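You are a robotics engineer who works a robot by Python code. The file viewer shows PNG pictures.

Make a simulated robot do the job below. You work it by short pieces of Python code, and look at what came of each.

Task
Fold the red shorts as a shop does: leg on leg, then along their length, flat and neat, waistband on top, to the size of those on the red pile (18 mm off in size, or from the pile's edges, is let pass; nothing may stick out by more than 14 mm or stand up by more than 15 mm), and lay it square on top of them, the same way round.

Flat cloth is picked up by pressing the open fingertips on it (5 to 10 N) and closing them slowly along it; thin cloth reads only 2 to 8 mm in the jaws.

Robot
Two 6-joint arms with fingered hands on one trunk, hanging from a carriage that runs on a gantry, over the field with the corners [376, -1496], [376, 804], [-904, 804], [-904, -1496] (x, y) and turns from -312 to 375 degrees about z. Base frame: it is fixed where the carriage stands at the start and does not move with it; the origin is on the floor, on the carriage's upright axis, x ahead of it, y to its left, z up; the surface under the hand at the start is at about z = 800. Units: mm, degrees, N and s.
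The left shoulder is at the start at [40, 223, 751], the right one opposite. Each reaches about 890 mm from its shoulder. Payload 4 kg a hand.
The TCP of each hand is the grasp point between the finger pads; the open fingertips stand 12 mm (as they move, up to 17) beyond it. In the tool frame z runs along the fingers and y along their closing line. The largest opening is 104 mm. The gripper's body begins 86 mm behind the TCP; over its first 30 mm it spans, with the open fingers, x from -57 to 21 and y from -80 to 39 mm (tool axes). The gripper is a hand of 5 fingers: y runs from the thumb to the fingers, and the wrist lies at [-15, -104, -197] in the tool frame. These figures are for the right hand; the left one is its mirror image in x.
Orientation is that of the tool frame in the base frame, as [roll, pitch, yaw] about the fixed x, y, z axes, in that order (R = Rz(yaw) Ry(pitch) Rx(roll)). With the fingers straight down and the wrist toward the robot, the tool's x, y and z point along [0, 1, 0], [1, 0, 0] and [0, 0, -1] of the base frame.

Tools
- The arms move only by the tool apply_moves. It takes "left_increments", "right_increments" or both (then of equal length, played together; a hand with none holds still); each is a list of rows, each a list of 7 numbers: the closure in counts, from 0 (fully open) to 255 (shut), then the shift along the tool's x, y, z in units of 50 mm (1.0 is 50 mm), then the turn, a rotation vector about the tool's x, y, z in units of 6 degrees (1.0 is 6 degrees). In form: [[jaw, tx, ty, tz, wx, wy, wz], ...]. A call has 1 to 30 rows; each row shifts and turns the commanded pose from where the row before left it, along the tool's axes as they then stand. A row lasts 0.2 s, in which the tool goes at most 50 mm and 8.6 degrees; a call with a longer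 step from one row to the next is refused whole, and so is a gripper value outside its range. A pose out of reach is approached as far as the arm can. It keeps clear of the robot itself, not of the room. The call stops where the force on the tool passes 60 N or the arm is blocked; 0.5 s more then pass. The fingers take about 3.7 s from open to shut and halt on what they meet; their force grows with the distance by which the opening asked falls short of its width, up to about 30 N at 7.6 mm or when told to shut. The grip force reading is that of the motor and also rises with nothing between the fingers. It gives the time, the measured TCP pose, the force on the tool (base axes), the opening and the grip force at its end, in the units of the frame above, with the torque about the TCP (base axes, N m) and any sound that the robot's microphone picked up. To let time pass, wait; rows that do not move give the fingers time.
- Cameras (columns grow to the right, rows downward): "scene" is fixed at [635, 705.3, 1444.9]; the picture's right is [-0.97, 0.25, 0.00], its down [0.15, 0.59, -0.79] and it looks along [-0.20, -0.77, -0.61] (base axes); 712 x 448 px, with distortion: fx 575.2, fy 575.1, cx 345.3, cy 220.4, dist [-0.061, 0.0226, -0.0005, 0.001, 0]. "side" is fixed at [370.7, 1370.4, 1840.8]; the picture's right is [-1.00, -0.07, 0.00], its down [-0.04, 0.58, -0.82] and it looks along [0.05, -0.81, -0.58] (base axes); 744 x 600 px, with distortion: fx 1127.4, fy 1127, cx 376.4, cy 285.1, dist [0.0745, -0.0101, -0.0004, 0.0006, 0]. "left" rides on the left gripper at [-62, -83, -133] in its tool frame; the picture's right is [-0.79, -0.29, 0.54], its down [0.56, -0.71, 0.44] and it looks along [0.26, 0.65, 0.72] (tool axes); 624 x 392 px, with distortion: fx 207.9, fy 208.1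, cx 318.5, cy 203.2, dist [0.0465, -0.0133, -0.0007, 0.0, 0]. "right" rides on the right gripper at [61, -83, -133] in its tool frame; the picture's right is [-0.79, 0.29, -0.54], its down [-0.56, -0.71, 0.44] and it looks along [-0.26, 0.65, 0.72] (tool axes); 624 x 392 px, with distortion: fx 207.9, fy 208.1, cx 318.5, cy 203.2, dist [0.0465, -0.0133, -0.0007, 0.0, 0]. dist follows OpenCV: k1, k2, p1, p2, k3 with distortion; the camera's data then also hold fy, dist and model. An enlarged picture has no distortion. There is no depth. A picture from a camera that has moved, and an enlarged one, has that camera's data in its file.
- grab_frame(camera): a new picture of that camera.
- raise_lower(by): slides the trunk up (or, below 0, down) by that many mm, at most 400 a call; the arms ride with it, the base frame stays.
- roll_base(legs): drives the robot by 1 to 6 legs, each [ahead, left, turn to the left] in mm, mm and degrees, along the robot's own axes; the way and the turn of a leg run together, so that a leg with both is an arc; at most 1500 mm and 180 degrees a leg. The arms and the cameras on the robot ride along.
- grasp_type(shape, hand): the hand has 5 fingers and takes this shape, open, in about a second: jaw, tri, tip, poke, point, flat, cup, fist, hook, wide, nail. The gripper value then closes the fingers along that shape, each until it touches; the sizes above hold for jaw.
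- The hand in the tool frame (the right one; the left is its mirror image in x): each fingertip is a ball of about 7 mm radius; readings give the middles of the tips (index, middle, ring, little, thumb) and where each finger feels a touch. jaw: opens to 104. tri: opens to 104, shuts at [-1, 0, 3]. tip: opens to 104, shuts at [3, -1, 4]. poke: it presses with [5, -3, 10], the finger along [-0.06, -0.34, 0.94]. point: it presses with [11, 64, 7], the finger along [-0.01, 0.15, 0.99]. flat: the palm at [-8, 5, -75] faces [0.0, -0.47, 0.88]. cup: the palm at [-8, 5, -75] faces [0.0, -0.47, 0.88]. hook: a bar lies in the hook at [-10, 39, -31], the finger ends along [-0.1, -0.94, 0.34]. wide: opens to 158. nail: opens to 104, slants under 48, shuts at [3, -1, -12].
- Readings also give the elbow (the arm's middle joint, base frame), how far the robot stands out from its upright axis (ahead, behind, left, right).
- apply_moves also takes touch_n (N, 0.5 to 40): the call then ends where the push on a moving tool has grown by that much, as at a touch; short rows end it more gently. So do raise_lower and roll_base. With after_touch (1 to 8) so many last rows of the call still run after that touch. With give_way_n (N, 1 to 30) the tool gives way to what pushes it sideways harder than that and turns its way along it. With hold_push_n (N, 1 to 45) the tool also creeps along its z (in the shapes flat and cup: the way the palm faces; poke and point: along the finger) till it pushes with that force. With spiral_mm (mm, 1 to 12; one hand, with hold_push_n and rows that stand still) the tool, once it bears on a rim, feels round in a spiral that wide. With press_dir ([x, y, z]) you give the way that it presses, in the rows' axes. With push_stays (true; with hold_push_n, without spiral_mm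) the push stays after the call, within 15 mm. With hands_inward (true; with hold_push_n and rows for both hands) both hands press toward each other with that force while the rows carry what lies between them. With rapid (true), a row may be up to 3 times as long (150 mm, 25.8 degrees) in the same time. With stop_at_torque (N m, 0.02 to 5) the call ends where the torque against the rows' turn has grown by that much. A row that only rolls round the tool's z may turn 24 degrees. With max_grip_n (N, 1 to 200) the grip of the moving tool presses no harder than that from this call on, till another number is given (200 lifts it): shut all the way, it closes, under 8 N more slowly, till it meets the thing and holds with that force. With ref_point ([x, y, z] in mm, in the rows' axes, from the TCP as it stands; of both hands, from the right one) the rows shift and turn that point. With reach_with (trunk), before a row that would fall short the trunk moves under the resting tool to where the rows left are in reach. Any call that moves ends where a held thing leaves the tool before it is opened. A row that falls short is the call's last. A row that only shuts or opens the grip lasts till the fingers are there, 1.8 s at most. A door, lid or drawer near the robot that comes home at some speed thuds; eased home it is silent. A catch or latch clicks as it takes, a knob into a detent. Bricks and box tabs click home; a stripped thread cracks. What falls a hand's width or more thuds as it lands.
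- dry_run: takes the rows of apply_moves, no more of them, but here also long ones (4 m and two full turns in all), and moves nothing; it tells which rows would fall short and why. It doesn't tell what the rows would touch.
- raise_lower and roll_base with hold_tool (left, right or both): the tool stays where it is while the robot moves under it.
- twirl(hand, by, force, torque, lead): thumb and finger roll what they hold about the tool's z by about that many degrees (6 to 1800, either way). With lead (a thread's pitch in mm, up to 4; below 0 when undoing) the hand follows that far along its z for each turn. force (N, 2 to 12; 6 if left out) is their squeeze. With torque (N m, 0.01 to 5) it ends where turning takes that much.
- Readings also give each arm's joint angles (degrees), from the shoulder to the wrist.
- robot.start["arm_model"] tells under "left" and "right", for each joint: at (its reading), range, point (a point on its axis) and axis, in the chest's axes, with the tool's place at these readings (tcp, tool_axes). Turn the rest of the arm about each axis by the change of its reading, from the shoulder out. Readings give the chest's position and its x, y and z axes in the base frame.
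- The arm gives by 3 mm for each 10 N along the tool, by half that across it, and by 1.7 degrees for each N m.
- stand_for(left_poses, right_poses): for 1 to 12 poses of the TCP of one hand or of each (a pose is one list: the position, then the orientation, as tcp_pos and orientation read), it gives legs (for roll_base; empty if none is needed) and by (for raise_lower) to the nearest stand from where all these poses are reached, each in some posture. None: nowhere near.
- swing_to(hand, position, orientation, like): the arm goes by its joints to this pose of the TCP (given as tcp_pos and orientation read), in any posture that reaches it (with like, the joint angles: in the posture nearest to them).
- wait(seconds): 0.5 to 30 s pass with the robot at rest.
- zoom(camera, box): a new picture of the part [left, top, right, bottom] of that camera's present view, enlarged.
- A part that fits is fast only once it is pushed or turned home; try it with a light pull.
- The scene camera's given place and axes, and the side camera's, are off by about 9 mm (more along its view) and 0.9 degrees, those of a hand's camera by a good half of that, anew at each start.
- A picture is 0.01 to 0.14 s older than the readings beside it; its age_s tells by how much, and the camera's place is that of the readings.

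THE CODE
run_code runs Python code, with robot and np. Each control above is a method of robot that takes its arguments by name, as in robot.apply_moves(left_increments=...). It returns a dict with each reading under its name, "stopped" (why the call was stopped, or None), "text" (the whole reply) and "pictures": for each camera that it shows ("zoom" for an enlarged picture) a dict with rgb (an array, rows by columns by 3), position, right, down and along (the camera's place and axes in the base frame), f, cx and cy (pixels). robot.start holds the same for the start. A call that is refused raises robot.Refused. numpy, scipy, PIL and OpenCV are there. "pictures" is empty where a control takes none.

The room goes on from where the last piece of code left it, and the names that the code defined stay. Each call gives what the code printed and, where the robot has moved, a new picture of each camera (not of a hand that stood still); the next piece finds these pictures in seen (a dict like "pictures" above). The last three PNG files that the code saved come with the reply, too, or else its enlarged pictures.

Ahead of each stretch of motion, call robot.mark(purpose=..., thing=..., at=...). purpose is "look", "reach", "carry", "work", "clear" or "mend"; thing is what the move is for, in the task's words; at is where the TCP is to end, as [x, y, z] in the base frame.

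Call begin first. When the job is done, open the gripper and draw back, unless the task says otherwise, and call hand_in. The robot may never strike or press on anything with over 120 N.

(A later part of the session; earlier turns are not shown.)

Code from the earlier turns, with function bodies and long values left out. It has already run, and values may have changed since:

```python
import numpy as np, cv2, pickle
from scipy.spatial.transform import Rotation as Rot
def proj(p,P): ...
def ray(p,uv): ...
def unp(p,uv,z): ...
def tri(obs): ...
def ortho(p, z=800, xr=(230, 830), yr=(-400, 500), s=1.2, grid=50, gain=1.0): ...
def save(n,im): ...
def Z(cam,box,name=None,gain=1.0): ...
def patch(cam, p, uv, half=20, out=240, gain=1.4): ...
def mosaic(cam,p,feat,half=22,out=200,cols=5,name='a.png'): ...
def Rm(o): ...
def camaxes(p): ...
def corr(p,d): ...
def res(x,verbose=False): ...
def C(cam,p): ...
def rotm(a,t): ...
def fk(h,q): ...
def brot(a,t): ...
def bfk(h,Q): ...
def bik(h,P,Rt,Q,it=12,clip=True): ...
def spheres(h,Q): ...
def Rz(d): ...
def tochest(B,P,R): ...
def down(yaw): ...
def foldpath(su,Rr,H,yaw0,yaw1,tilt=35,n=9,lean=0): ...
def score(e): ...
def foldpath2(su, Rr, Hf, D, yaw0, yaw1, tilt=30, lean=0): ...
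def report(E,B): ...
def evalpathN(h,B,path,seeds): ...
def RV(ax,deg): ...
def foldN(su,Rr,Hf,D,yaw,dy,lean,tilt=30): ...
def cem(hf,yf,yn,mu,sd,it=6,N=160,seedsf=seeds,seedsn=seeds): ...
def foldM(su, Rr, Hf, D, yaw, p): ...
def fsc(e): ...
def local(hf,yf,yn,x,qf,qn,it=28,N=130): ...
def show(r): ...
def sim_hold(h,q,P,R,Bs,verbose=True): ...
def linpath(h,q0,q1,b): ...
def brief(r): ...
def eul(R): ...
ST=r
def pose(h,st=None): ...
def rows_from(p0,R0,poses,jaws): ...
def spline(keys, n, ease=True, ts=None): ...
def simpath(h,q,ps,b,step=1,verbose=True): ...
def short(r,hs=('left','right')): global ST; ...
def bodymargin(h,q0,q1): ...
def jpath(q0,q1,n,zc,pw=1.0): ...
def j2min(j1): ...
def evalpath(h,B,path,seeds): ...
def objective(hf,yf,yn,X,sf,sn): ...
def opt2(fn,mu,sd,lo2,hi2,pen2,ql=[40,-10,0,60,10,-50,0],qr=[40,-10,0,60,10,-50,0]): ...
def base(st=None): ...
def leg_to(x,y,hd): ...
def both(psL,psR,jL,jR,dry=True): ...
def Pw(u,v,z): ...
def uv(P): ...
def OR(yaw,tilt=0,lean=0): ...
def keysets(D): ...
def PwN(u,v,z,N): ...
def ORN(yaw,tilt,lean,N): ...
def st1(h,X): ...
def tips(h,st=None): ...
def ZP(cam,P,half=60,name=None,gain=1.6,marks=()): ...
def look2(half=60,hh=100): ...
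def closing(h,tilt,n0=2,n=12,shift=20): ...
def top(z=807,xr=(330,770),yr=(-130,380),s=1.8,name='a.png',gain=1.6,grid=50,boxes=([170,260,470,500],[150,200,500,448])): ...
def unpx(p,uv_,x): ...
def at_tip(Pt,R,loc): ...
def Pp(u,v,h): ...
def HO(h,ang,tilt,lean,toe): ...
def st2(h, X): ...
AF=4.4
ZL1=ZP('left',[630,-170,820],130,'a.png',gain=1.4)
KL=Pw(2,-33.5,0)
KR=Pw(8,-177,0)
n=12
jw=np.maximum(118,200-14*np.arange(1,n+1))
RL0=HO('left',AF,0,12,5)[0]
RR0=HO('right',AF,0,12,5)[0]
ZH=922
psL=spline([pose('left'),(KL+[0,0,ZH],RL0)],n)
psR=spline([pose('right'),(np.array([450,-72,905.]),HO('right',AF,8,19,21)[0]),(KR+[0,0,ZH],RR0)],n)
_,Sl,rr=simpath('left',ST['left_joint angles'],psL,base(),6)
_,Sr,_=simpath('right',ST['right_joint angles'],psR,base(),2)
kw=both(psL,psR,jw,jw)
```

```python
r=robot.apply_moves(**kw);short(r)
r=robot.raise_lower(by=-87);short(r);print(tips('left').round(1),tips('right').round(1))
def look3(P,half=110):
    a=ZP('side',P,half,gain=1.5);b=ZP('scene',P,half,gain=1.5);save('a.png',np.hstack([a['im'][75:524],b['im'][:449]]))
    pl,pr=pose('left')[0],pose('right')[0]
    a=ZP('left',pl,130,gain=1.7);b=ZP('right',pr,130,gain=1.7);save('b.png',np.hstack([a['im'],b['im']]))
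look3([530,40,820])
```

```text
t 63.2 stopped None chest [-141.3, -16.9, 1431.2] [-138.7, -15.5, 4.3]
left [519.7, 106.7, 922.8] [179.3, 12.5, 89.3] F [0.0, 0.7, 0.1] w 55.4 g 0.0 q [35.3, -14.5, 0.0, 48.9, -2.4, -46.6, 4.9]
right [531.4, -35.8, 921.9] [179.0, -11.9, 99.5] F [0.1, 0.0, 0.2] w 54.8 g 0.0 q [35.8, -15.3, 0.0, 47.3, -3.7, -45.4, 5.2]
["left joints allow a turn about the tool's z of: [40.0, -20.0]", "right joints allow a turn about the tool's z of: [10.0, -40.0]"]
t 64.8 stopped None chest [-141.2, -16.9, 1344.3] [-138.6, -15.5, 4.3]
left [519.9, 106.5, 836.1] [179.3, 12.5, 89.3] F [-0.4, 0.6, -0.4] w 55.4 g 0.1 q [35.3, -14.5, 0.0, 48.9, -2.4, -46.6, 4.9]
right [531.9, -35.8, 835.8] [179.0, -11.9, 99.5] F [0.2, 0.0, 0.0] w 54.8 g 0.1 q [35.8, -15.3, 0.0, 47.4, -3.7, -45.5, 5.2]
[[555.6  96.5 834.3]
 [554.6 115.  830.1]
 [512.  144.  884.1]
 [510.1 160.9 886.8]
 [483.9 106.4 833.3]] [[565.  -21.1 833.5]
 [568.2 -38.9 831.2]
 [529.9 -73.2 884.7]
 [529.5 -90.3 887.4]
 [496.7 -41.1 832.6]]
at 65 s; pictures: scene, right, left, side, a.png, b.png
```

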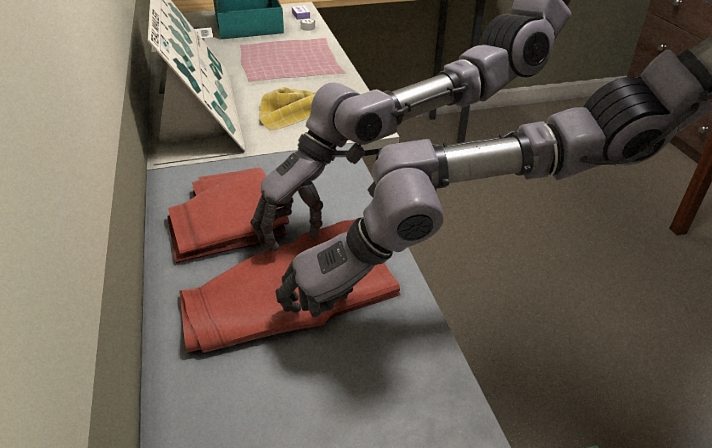

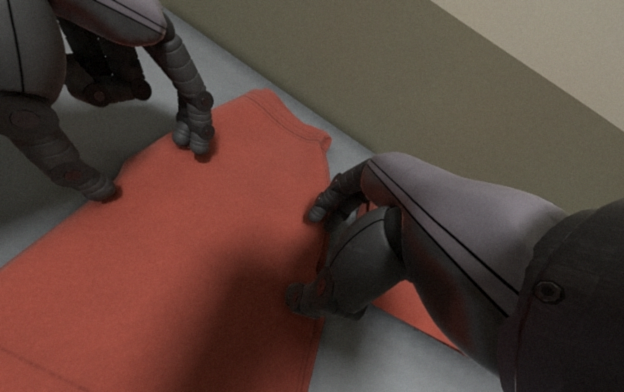

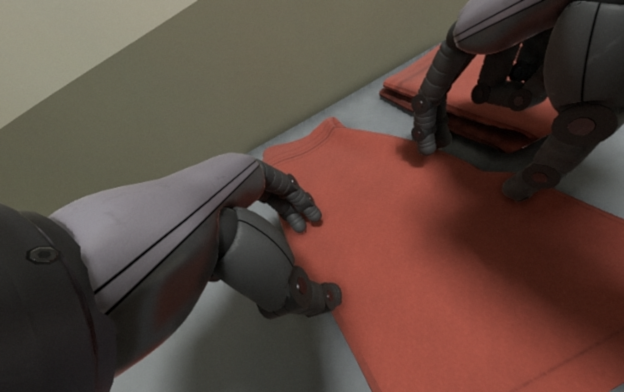

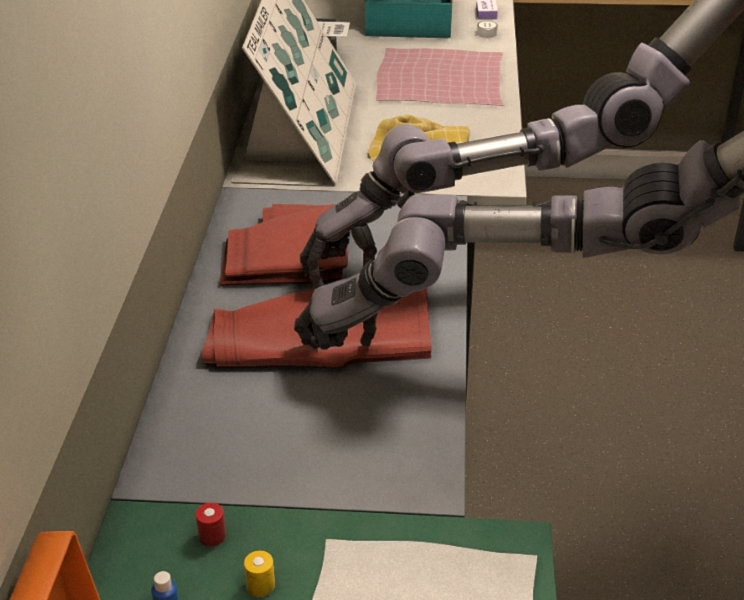

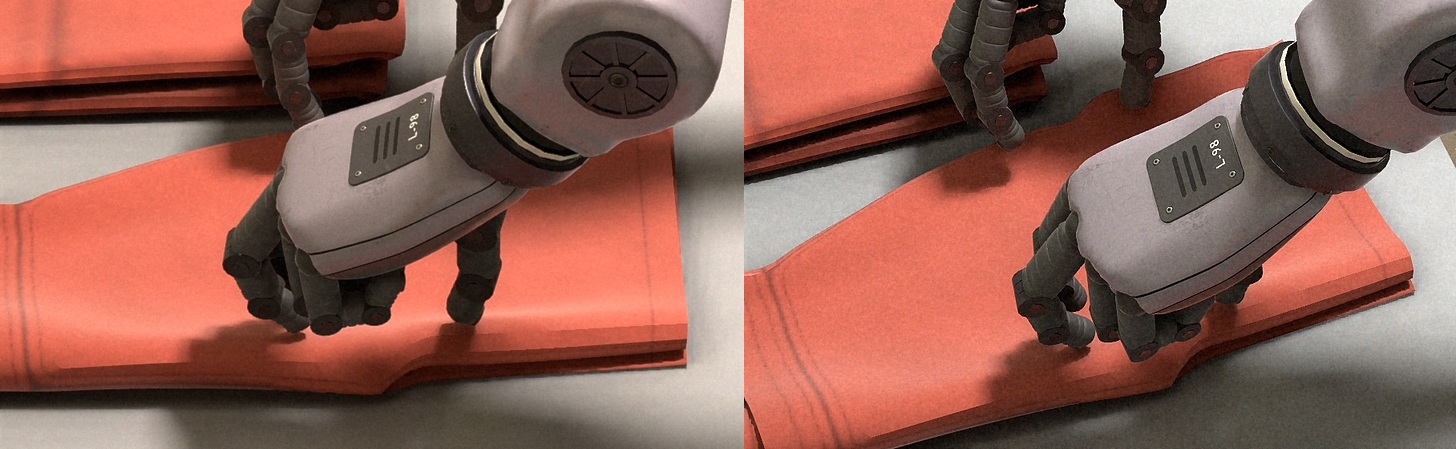

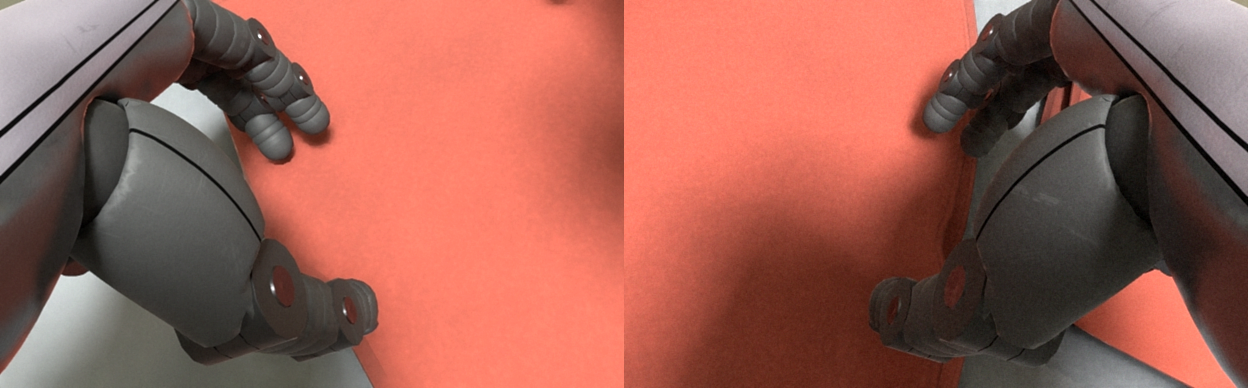

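```python
RL1=HO('left',AF,2.0,12,5)[0];RR1=HO('right',AF,0.8,12,5)[0]
psL=spline([pose('left'),(KL+[0,0,822],RL1)],3,ease=False);psR=spline([pose('right'),(KR+[0,0,822],RR1)],3,ease=False)
psL+=[psL[-1]]*5;psR+=[psR[-1]]*5
kw=both(psL,psR,[118]*8,[118]*8,dry=False)
r=robot.apply_moves(**kw,hold_push_n=8);short(r);print(r['left_ft_torque'],r['right_ft_torque']);print(tips('left').round(1),tips('right').round(1));look3([530,40,820])
```

```text
max step 4.7 0.8
t 66.9 stopped None chest [-140.9, -16.9, 1344.3] [-138.7, -15.5, 4.3]
left [522.2, 105.9, 816.1] [177.0, 11.5, 88.9] F [-2.7, 0.5, 8.8] w 56.0 g 0.1 q [35.4, -14.5, 0.0, 43.9, -3.5, -39.8, 5.0]
right [533.1, -34.7, 815.9] [178.2, -12.1, 99.7] F [-2.5, -0.8, 9.7] w 56.8 g 0.0 q [36.9, -14.8, 0.0, 41.5, -3.0, -39.9, 5.2]
["left joints allow a turn about the tool's z of: [40.0, -50.0]", "right joints allow a turn about the tool's z of: [50.0, -30.0]"]
[-0.04, 0.24, 0.0] [-0.09, 0.24, 0.02]
[[558.   96.  815.5]
 [557.1 114.5 811.6]
 [512.3 142.6 864.4]
 [510.3 159.4 867.3]
 [486.4 105.8 811.9]] [[566.2 -19.9 814.1]
 [569.4 -37.8 811.8]
 [530.5 -72.4 864.5]
 [530.1 -89.5 867.2]
 [497.3 -40.1 810.6]]
at 67 s; pictures: scene, right, left, side, a.png, b.png
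```

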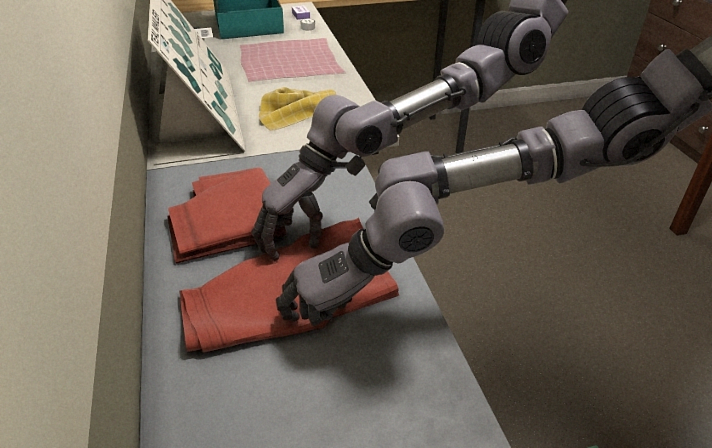

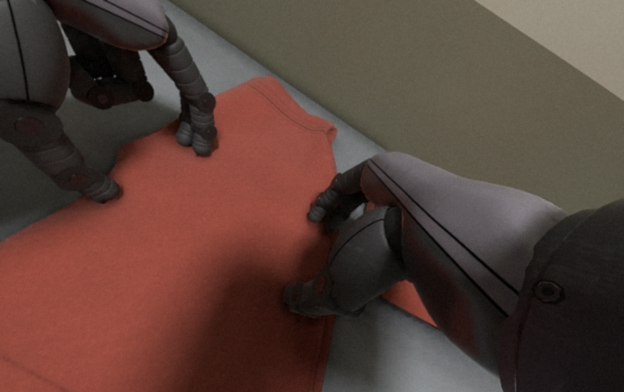

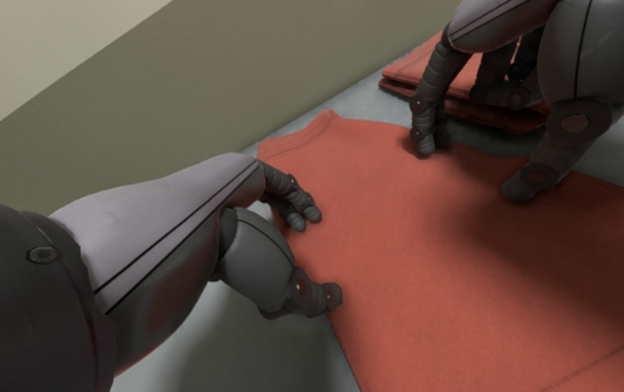

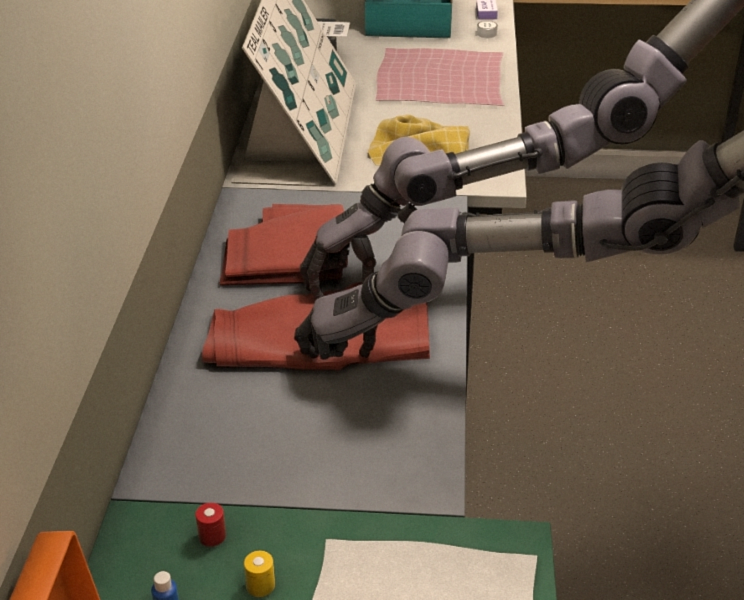

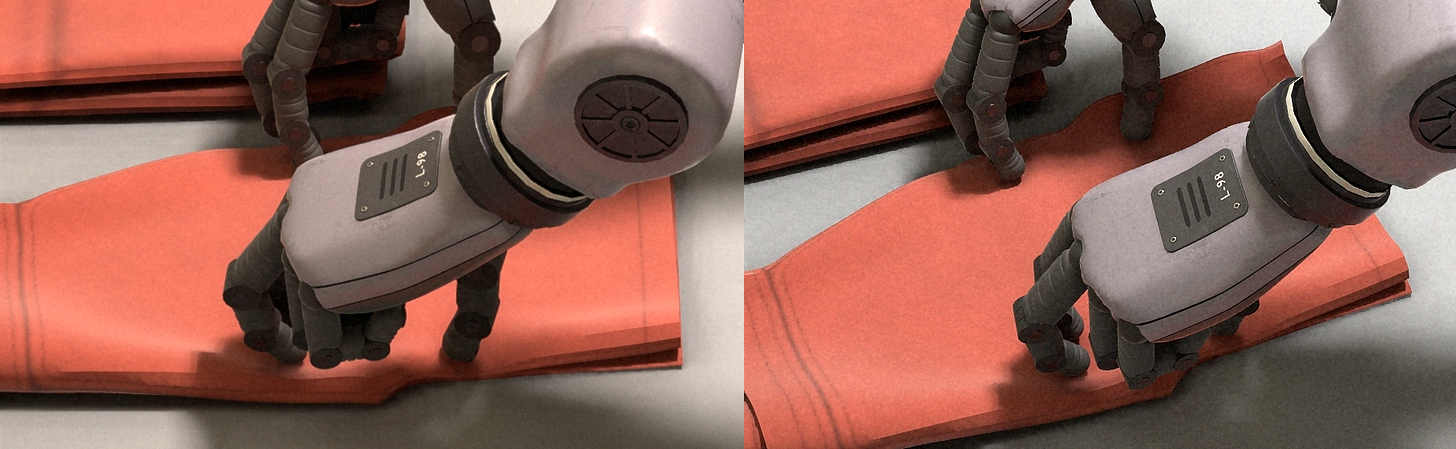

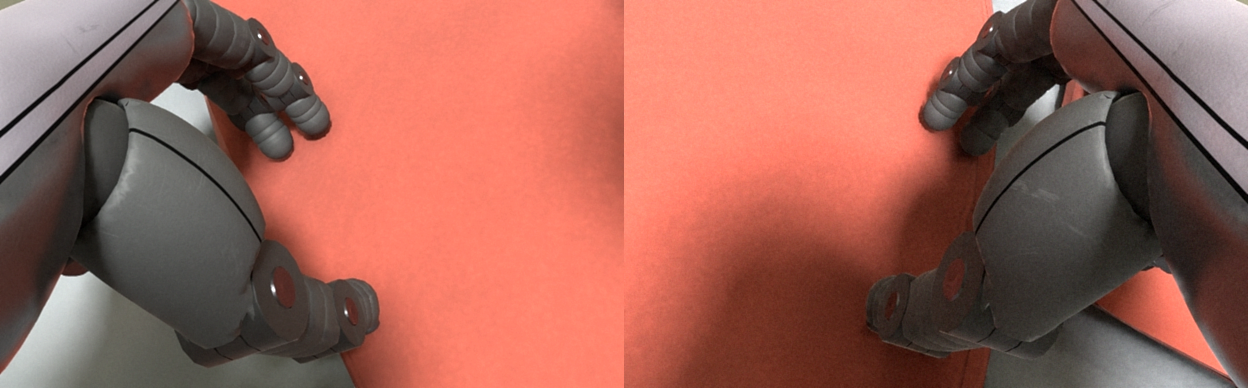

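```python
rows=[[118,0,0,0,0.1,0,0]]*2+[[118,0,0,0,0,0,0]]
# check the sign: a turn about tool x by +1.2 deg
for h in('left','right'):
    p,R=pose(h);Rn=R@Rot.from_rotvec([np.radians(1.2),0,0]).as_matrix();print(h,((Rn-R)@np.array([0,-35,3]))[2].round(2),'thumb rise')
rows+=[[int(round(j)),0,0,0,0,0,0] for j in np.linspace(118,255,15)[1:]]+[[255,0,0,0,0,0,0]]*2
r=robot.apply_moves(left_increments=rows,right_increments=rows,hold_push_n=8);short(r);print(r['left_ft_torque'],r['right_ft_torque']);print(tips('left').round(1),tips('right').round(1));look3([530,40,820],130)
```

```text
left 0.72 thumb rise
right 0.72 thumb rise
t 75.1 stopped None chest [-140.3, -16.8, 1344.3] [-138.6, -15.5, 4.3]
left [525.2, 104.8, 813.8] [177.3, 11.2, 88.6] F [-0.2, -0.6, 8.6] w 9.9 g 29.5 q [36.6, -14.4, 0.0, 41.4, -3.5, -38.9, 4.9]
right [536.1, -32.8, 814.9] [178.4, -12.0, 100.0] F [1.4, 1.5, 8.0] w 9.6 g 29.8 q [38.1, -14.7, 0.0, 39.3, -2.7, -39.2, 5.0]
["left joints allow a turn about the tool's z of: [30.0, -50.0]", "right joints allow a turn about the tool's z of: [40.0, -30.0]"]
[-0.03, -0.07, -0.05] [0.0, -0.03, 0.07]
[[537.7  97.1 813. ]
 [535.3 113.2 810.2]
 [517.8 144.4 873.2]
 [516.5 161.  874.5]
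 [520.6 103.5 813.2]] [[547.8 -23.8 813.9]
 [549.1 -40.2 811.1]
 [536.1 -73.4 873.5]
 [537.2 -90.3 875.4]
 [532.  -32.3 814.2]]
at 75 s; pictures: scene, right, left, side, a.png, b.png
```

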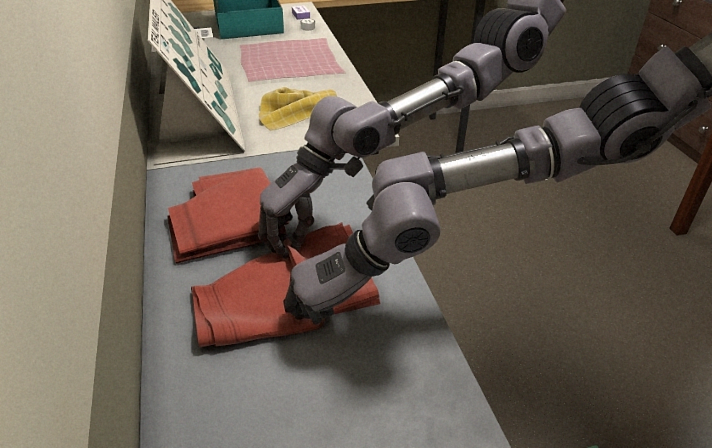

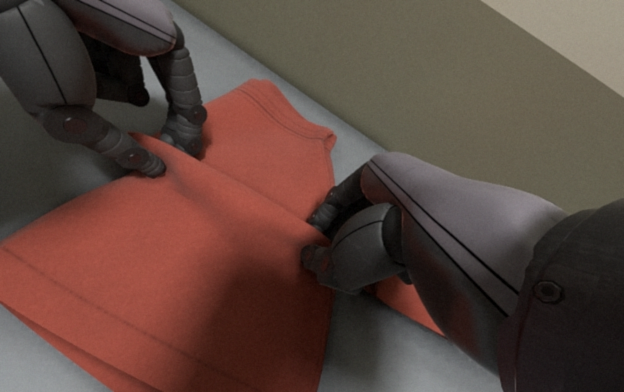

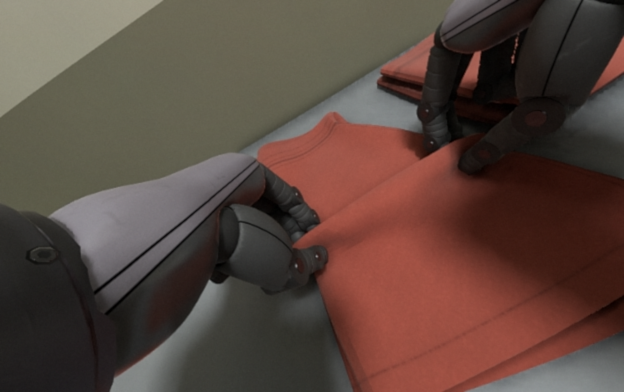

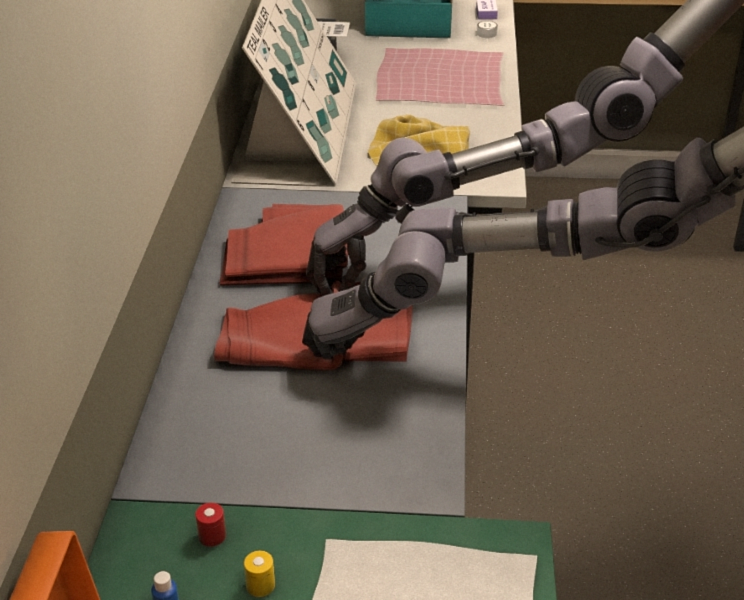

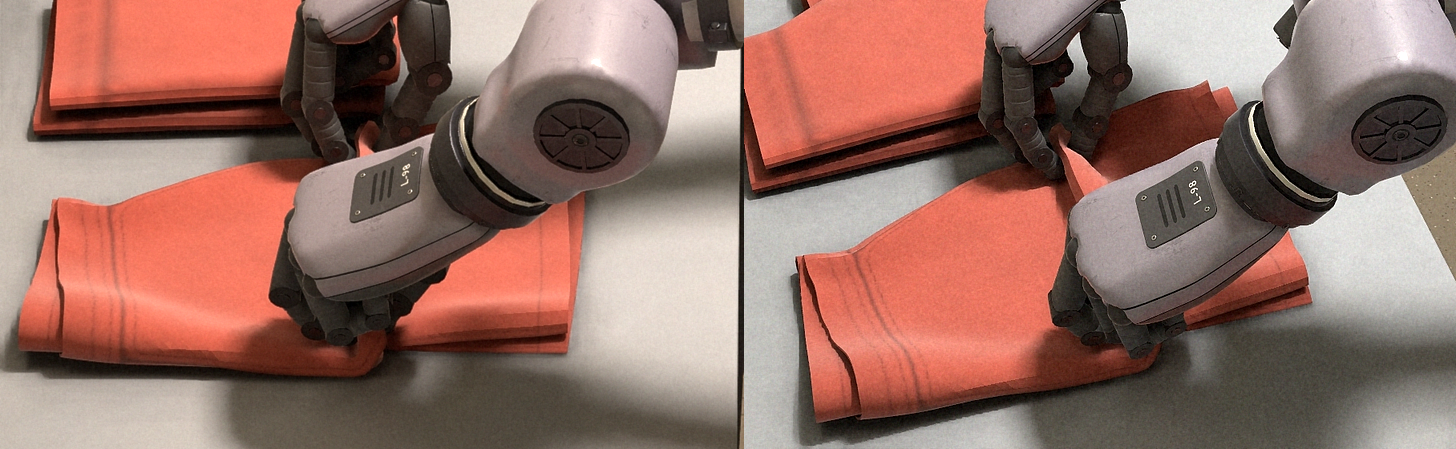

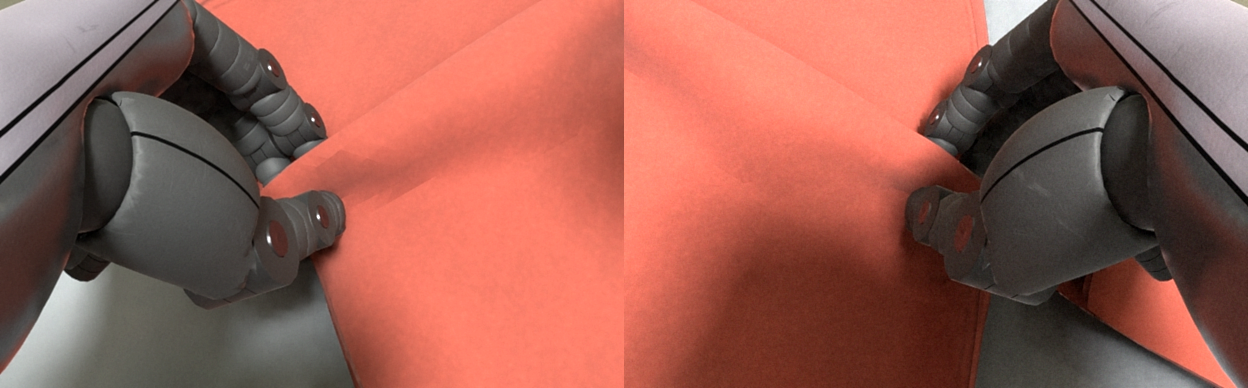

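```python
b=base();pl,Rl=pose('left');pr,Rr_=pose('right');M0=(pl+pr)/2;dv=pl-pr;AL=np.degrees(np.arctan2(-dv[0],dv[1]));print('line',AL,np.linalg.norm(dv),Rz(-b[3])@(M0-b[:3]))
G={'left':(Rz(-AL)@(pl-M0)*[0,1,0],Rz(-AL)@Rl),'right':(Rz(-AL)@(pr-M0)*[0,1,0],Rz(-AL)@Rr_)}
def rigid(h,Mid,ang,tilt,dl=0,dt=0):
    sg=1 if h=='left' else -1
    return np.array(Mid,float)+Rz(ang)@G[h][0],Rz(ang)@RV([0,-1,0],tilt)[0]@RV([-sg,0,0],dl)[0]@RV([0,0,-sg],dt)[0]@G[h][1]
fs=np.arange(600,901,30);zs_=np.arange(-160,-561,-40)
for dl in(0,3):
  for ti in(0,20,30,40):
    print('dl',dl,'tilt',ti,'  fwd',fs)
    for z_ in zs_:
        P=np.array([rigid('right',[f,0,z_],0,ti,dl)[0] for f in fs]);R_=rigid('right',[0,0,0],0,ti,dl)[1]
        Q=np.tile([40.,-12,0,70,10,-45,-10],(len(fs),1));Q,e,sv=bik('right',P,np.tile(R_,(len(fs),1,1)),Q,it=25)
        m=Q[:,1]-j2min(Q[:,0]);print(z_,' '.join('  . ' if (e[i]>2 or Q[i,3]<24) else '%4.0f'%m[i]+('*' if sv[i]<.1 else '') for i in range(len(fs))))
```

```text
line 4.529233937318035 138.0354302344148 [ 673.01272453    3.95159684 -529.95      ]
dl 0 tilt 0   fwd [600 630 660 690 720 750 780 810 840 870 900]
-160   .    .     1    4    6    7    9   .    .    .    . 
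-200   .    .    -1    3    6    7    9   .    .    .    . 
-240   .    .    -2    2    5    7    9   .    .    .    . 
-280   .    .    -2    1    5    8    9   .    .    .    . 
-320   .    -7   -3    1    4    8   .    .    .    .    . 
-360   .    -7   -3    1    5    8   .    .    .    .    . 
-400  -10   -6   -2    1    5    9   .    .    .    .    . 
-440   -9   -5   -2    2    6   .    .    .    .    .    . 
-480   -7   -4   -1    3    8   .    .    .    .    .    . 
-520   -6   -3    1    5   .    .    .    .    .    .    . 
-560   -4   -1    3   .    .    .    .    .    .    .    . 
dl 0 tilt 20   fwd [600 630 660 690 720 750 780 810 840 870 900]
-160   .    .    .    .    -1    3    6    7    9   .    . 
-200   .    .    .    .    -2    2    5    8    9   .    . 
-240   .    .    .    -6   -2    1    5    8    9   .    . 
-280   .    .    .    -6   -3    1    5    8   .    .    . 
-320   .    .    .    -6   -3    1    5    9   .    .    . 
-360   .    .    -9   -6   -2    2    5    9   .    .    . 
-400   .   -11   -8   -5   -1    2    7   .    .    .    . 
-440  -12   -9   -7   -4   -0    4   .    .    .    .    . 
-480  -10   -8   -5   -2    2    6   .    .    .    .    . 
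-520   -8   -6   -3   -0    4*   .    .    .    .    .    . 
-560   -6   -4   -1    3*   .    .    .    .    .    .    . 
dl 0 tilt 30   fwd [600 630 660 690 720 750 780 810 840 870 900]
-160   .    .    .    .    -4   -0    3    6    8   .    . 
-200   .    .    .    .    -5   -1    2    6    8   .    . 
-240   .    .    .    .    -5   -2    2    6    9   .    . 
-280   .    .    .    .    -5   -2    2    6    9   .    . 
-320   .    .    .    -9   -5   -1    2    6   .    .    . 
-360   .    .   -11   -8   -4   -1    3    7   .    .    . 
-400   .   -12   -9   -6   -3    0    5   .    .    .    . 
-440  -12  -10   -7   -5   -2    2    7*   .    .    .    . 
-480   -9   -8   -6   -3    0    5*   .    .    .    .    . 
-520   -7   -6   -4   -1*    3*   .    .    .    .    .    . 
-560   -5   -3   -1*    3*   .    .    .    .    .    .    . 
dl 0 tilt 40   fwd [600 630 660 690 720 750 780 810 840 870 900]
-160   .    .    .    .    .    -3    1    4    7    9   . 
-200   .    .    .    .    .    -4    0    4    7    9   . 
-240   .    .    .    .    -8   -4    0    4    8   .    . 
-280   .    .    .    .    -7   -3    0    4    8   .    . 
-320   .    .    .   -10   -6   -3    1    5    9*   .    . 
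-360   .    .   -11   -8   -5   -2    2    6*   .    .    . 
-400   .   -11   -9   -7   -4   -0    4*   10*   .    .    . 
-440  -10   -9   -7   -5   -2    2*    8*   .    .    .    . 
-480   -8   -6   -5   -2*    1*    8*   .    .    .    .    . 
-520   -4   -3*   -1*    3*   .    .    .    .    .    .    . 
-560    1*    3*    8*   .    .    .    .    .    .    .    . 
dl 3 tilt 0   fwd [600 630 660 690 720 750 780 810 840 870 900]
-160   .    -2    2    5    7    8   10   .    .    .    . 
-200   .    -3    0    4    7    8   10   .    .    .    . 
-240   .    -4   -1    3    6    8   10   .    .    .    . 
-280   .    -5   -1    2    6    9   10   .    .    .    . 
-320   .    -6   -2    2    5    9   10*   .    .    .    . 
-360   -9   -5   -2    2    5    9   .    .    .    .    . 
-400   -8   -5   -1    2    6   10   .    .    .    .    . 
-440   -7   -4   -1    3    7   .    .    .    .    .    . 
-480   -6   -3    0    4    9   .    .    .    .    .    . 
-520   -5   -2    2    6   .    .    .    .    .    .    . 
-560   -3    0    4   .    .    .    .    .    .    .    . 
dl 3 tilt 20   fwd [600 630 660 690 720 750 780 810 840 870 900]
-160   .    .    .    -3    1    4    7    8   10   .    . 
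-200   .    .    .    -4   -0    3    6    9   10   .    . 
-240   .    .    .    -5   -1    3    6    9   10   .    . 
-280   .    .    .    -5   -1    2    6    9   .    .    . 
-320   .    .    -9   -5   -1    2    6   10   .    .    . 
-360   .   -11   -8   -4   -1    3    6   10   .    .    . 
-400   .    -9   -7   -4   -0    3    8   .    .    .    . 
-440  -10   -8   -6   -2    1    5   .    .    .    .    . 
-480   -8   -6   -4   -1    3    7   .    .    .    .    . 
-520   -6   -4   -2    1    5   .    .    .    .    .    . 
-560   -4   -3   -0    4*   .    .    .    .    .    .    . 
dl 3 tilt 30   fwd [600 630 660 690 720 750 780 810 840 870 900]
-160   .    .    .    .    -3    1    4    7    9   10*   . 
-200   .    .    .    .    -4    0    4    7    9   .    . 
-240   .    .    .    -8   -4   -0    3    7   10   .    . 
-280   .    .    .    -8   -4   -0    3    7   10   .    . 
-320   .    .   -11   -7   -4   -0    4    7   .    .    . 
-360   .    .    -9   -6   -3    1    4    8   .    .    . 
-400   .   -10   -8   -5   -2    2    6   .    .    .    . 
-440  -10   -8   -6   -4   -0    3    8*   .    .    .    . 
-480   -8   -6   -4   -2    1    6*   .    .    .    .    . 
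-520   -6   -4   -2    1    5*   .    .    .    .    .    . 
-560   -3   -2    1*    6*   .    .    .    .    .    .    . 
dl 3 tilt 40   fwd [600 630 660 690 720 750 780 810 840 870 900]
-160   .    .    .    .    -6   -2    2    5    8   10   . 
-200   .    .    .    .    -6   -2    1    5    9   10   . 
-240   .    .    .    .    -6   -2    1    5    9   .    . 
-280   .    .    .    -9   -6   -2    2    5    9   .    . 
-320   .    .   -11   -8   -5   -1    2    6   11*   .    . 
-360   .   -12   -9   -7   -4   -0    3    8   .    .    . 
-400  -11   -9   -7   -5   -2    1    5   12*   .    .    . 
-440   -8   -7   -5   -3   -0    4*   10*   .    .    .    . 
-480   -6   -4   -3   -0    3*   10*   .    .    .    .    . 
-520   -2   -1    1*    5*   14*   .    .    .    .    .    . 
-560    2*    5*    9*   .    .    .    .    .    .    .    .
at 75 s; pictures: none, as the robot has not moved
```

```python
F0=Rz(AL)[:,0];Mb=M0.copy()
def pair(keys,n,ts=None,ease=True):
    return [spline([pose(h)]+[rigid(h,*k) for k in keys],n,ts=ts,ease=ease) for h in('left','right')]
n=18
psL,psR=pair([(Mb+F0*8+[0,0,30],AL,0,1),(Mb+F0*42+[0,0,110],AL,3,2),(Mb+F0*118+[0,0,228],AL,20,3)],n,ts=[0,.15,.5,1])
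simpath('left',ST['left_joint angles'],psL,base(),4);simpath('right',ST['right_joint angles'],psR,base(),4)
kw=both(psL,psR,[255]*n,[255]*n)
```

```text
left [526. 105. 820.] [ 36. -14.   0.  43.  -3. -40.   5.] err [0.] sv [0.24] wall 202.0 low 920.0 body 170.0
left [539. 106. 862.] [ 37. -15.   0.  50.  -2. -47.   4.] err [0.] sv [0.29] wall 191.0 low 960.0 body 170.0
left [567. 108. 924.] [ 41. -15.   0.  54.  -1. -52.   5.] err [0.] sv [0.32] wall 165.0 low 1018.0 body 176.0
left [604. 111. 988.] [ 44. -15.   0.  56.  -1. -48.   3.] err [0.] sv [0.34] wall 136.0 low 1063.0 body 180.0
left [ 637.  114. 1035.] [ 48. -15.   0.  54.   0. -43.   2.] err [0.] sv [0.32] wall 109.0 low 1082.0 body 190.0
left [ 643.  114. 1042.] [ 49. -14.   0.  53.   0. -42.   2.] err [0.] sv [0.32] wall 105.0 low 1086.0 body 192.0
right [537. -33. 821.] [ 38. -15.   0.  41.  -2. -40.   5.] err [0.] sv [0.23] wall 186.0 low 921.0 body 172.0
right [550. -32. 861.] [ 38. -15.   0.  48.  -1. -47.   4.] err [0.] sv [0.27] wall 174.0 low 960.0 body 171.0
right [578. -29. 924.] [ 42. -15.   0.  51.  -1. -52.   5.] err [0.] sv [0.3] wall 148.0 low 1019.0 body 178.0
right [615. -27. 988.] [ 45. -15.   0.  54.  -0. -49.   3.] err [0.] sv [0.32] wall 120.0 low 1068.0 body 182.0
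right [ 648.  -24. 1035.] [ 49. -15.   0.  52.   1. -44.   2.] err [0.] sv [0.31] wall 92.0 low 1089.0 body 191.0
right [ 654.  -23. 1042.] [ 50. -15.   0.  51.   1. -43.   2.] err [0.] sv [0.3] wall 88.0 low 1093.0 body 193.0
max step 18.7 2.4
['every row is in reach']
at 75 s; pictures: scene, side
```

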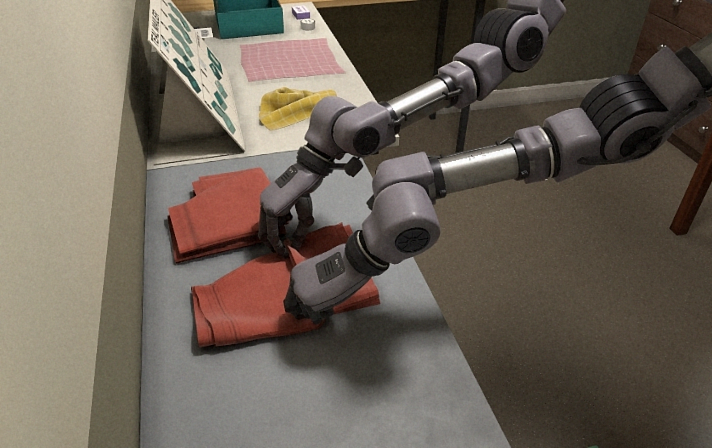

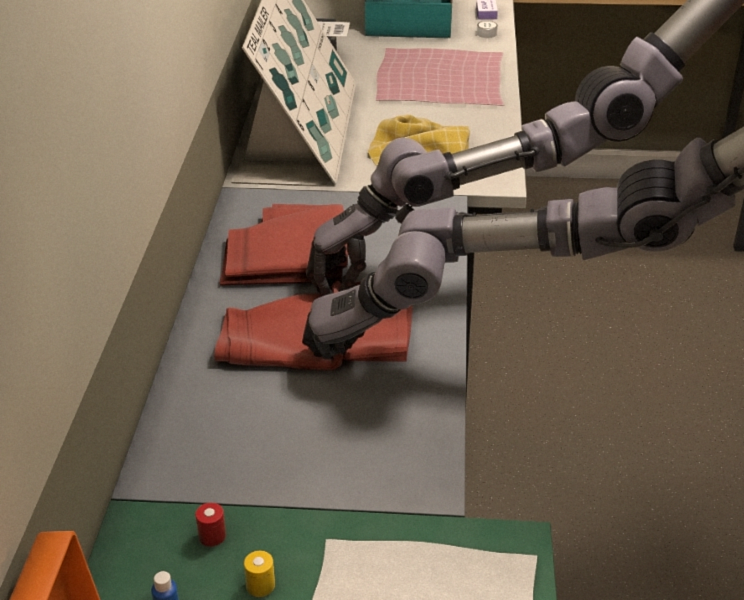

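```python
robot.mark(purpose='work',thing='red shorts: fold along their length, legs under the waistband half',at=[648,45,1042])
kw=both(psL[:6],psR[:6],[255]*6,[255]*6,dry=False)
r=robot.apply_moves(**kw);short(r);look3([545,40,840],130)
```

```text
max step 15.6 0.6
t 76.9 stopped None chest [-141.4, -16.9, 1344.3] [-138.7, -15.5, 4.3]
left [540.7, 106.6, 870.5] [176.8, 12.8, 88.5] F [-0.1, -0.6, -0.6] w 5.8 g 30.1 q [37.6, -14.6, 0.0, 50.6, -1.5, -48.2, 4.3]
right [551.4, -32.1, 869.8] [177.7, -13.3, 100.2] F [-0.1, 1.1, -0.2] w 6.7 g 29.4 q [38.9, -15.0, 0.0, 48.4, -1.1, -48.3, 4.5]
["left joints allow a turn about the tool's z of: [40.0, -60.0]", "right joints allow a turn about the tool's z of: [50.0, -40.0]"]
at 77 s; pictures: scene, right, left, side, a.png, b.png
```

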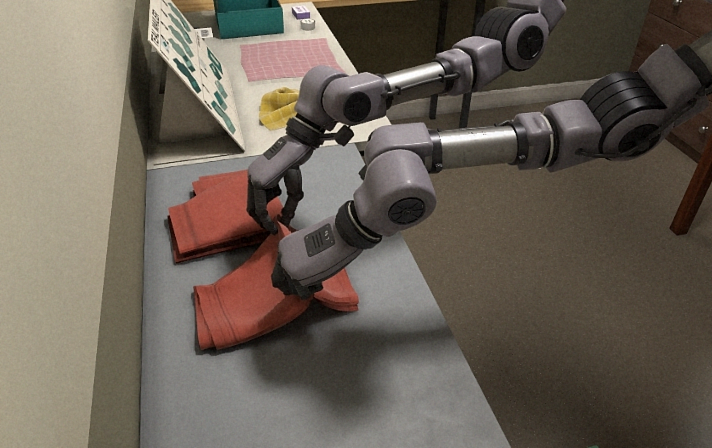

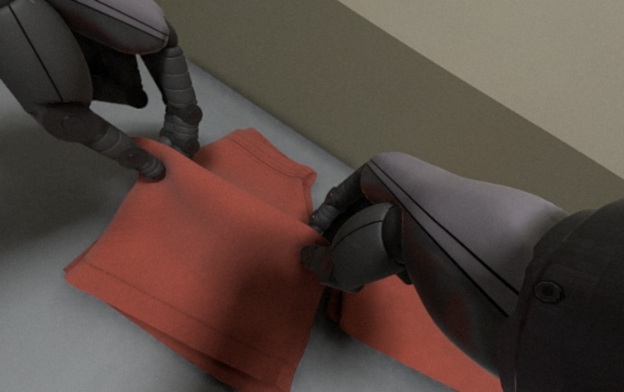

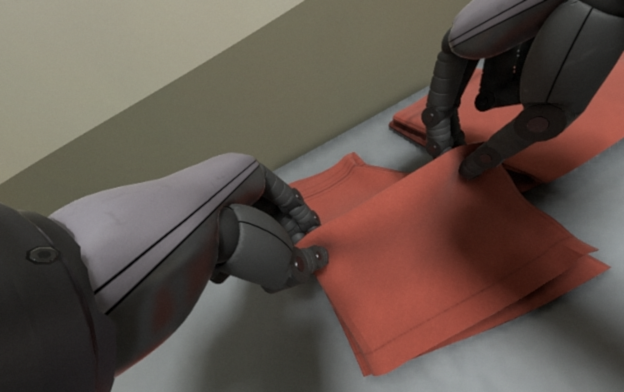

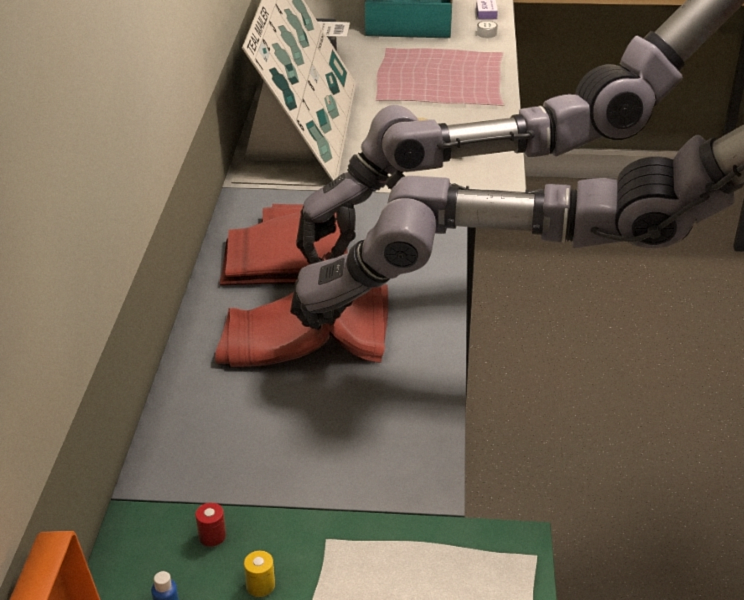

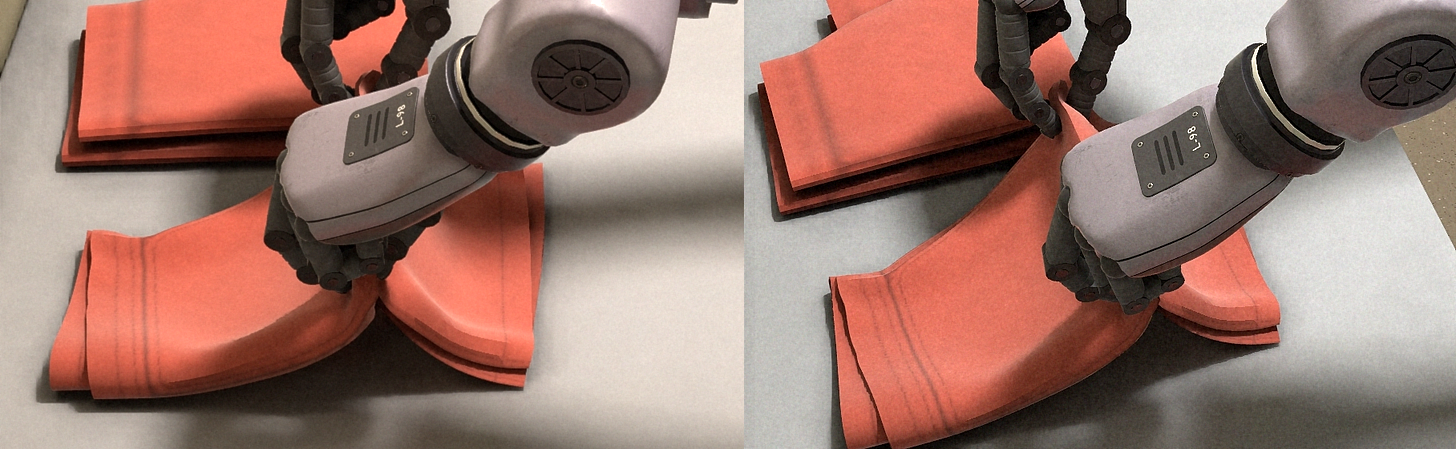

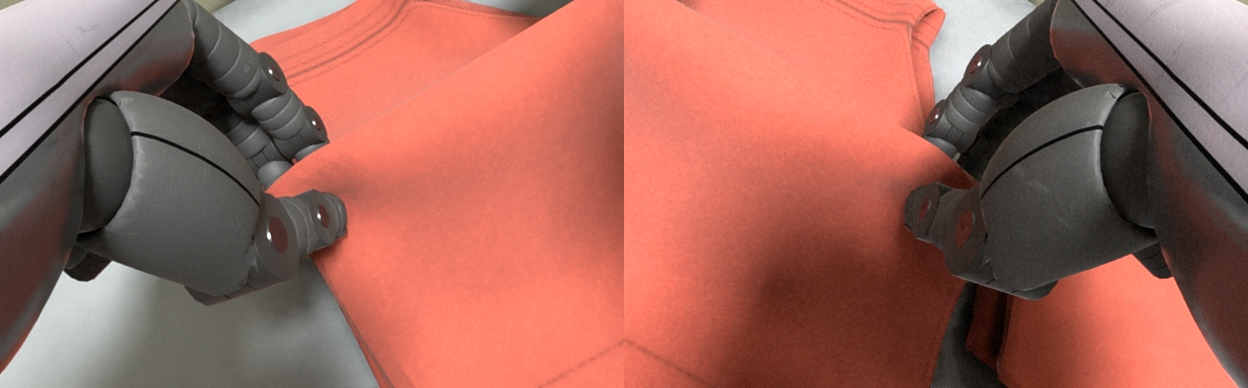

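```python
pL=C('left',seen['left']);print(unp(pL,(608,266),803).round(0),unp(pL,(598,250),813).round(0),unp(pL,(368,373),815).round(0))
za_=ZP('left',[490,-50,825],110,'a.png',gain=1.6);zb_=ZP('right',[520,-55,835],100,'b.png',gain=2.2);zc_=ZP('side',[540,130,845],45,'c.png',gain=1.8)
```

```text
[465. -75. 803.] [474. -73. 813.] [461. 110. 815.]
at 77 s; pictures: a.png, b.png, c.png
```

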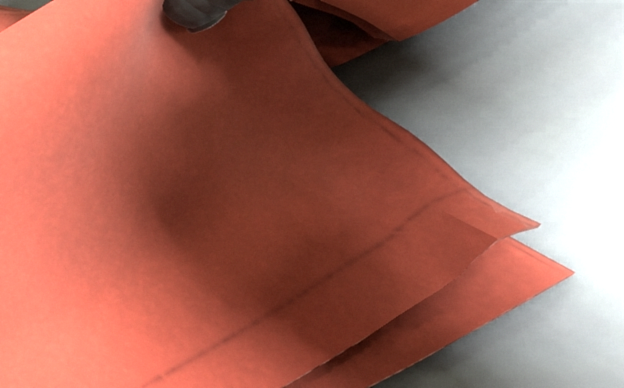

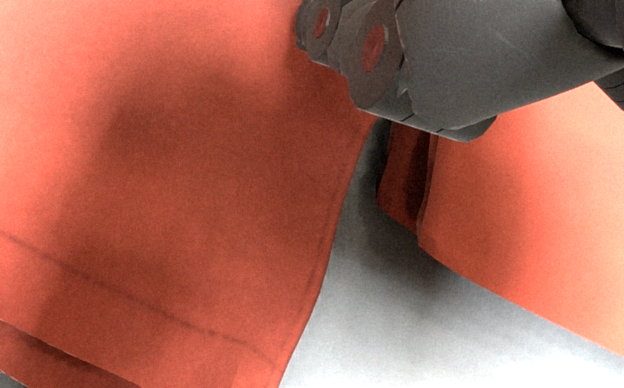

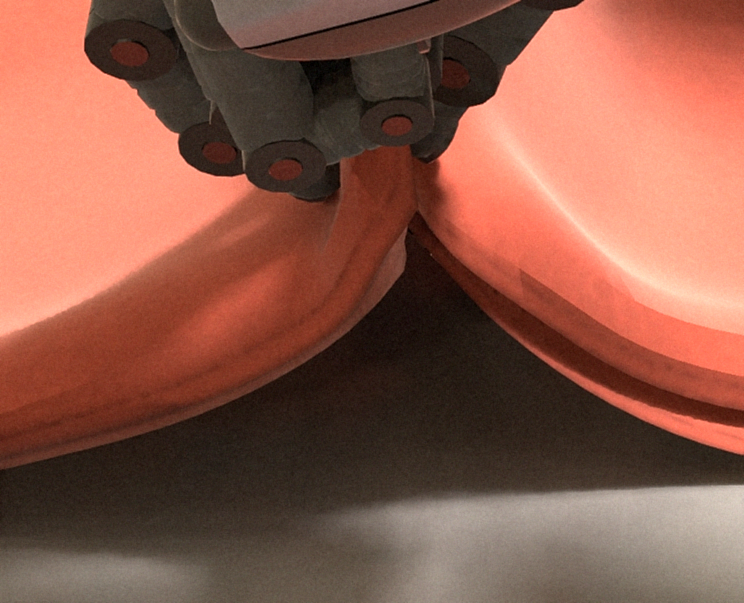

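```python
kw=both(psL[6:],psR[6:],[255]*12,[255]*12,dry=False)
r=robot.apply_moves(**kw);short(r);look3([650,40,940],150)
```

```text
max step 24.3 2.4
t 80.6 stopped None chest [-141.6, -17.0, 1344.3] [-138.7, -15.5, 4.3]
left [641.1, 113.0, 1041.3] [156.7, 11.3, 84.1] F [-18.3, 0.3, -2.1] w 4.9 g 29.6 q [48.9, -14.5, 0.0, 52.9, 0.3, -42.3, 1.9]
right [653.8, -24.0, 1041.8] [157.9, -12.2, 104.8] F [0.0, 0.5, -0.6] w 6.4 g 30.0 q [50.8, -14.6, 0.0, 50.1, 1.3, -42.5, 2.0]
["left joints allow a turn about the tool's z of: [50.0, -70.0]", "right joints allow a turn about the tool's z of: [60.0, -40.0]"]
at 84 s; pictures: scene, right, left, side, a.png, b.png
```

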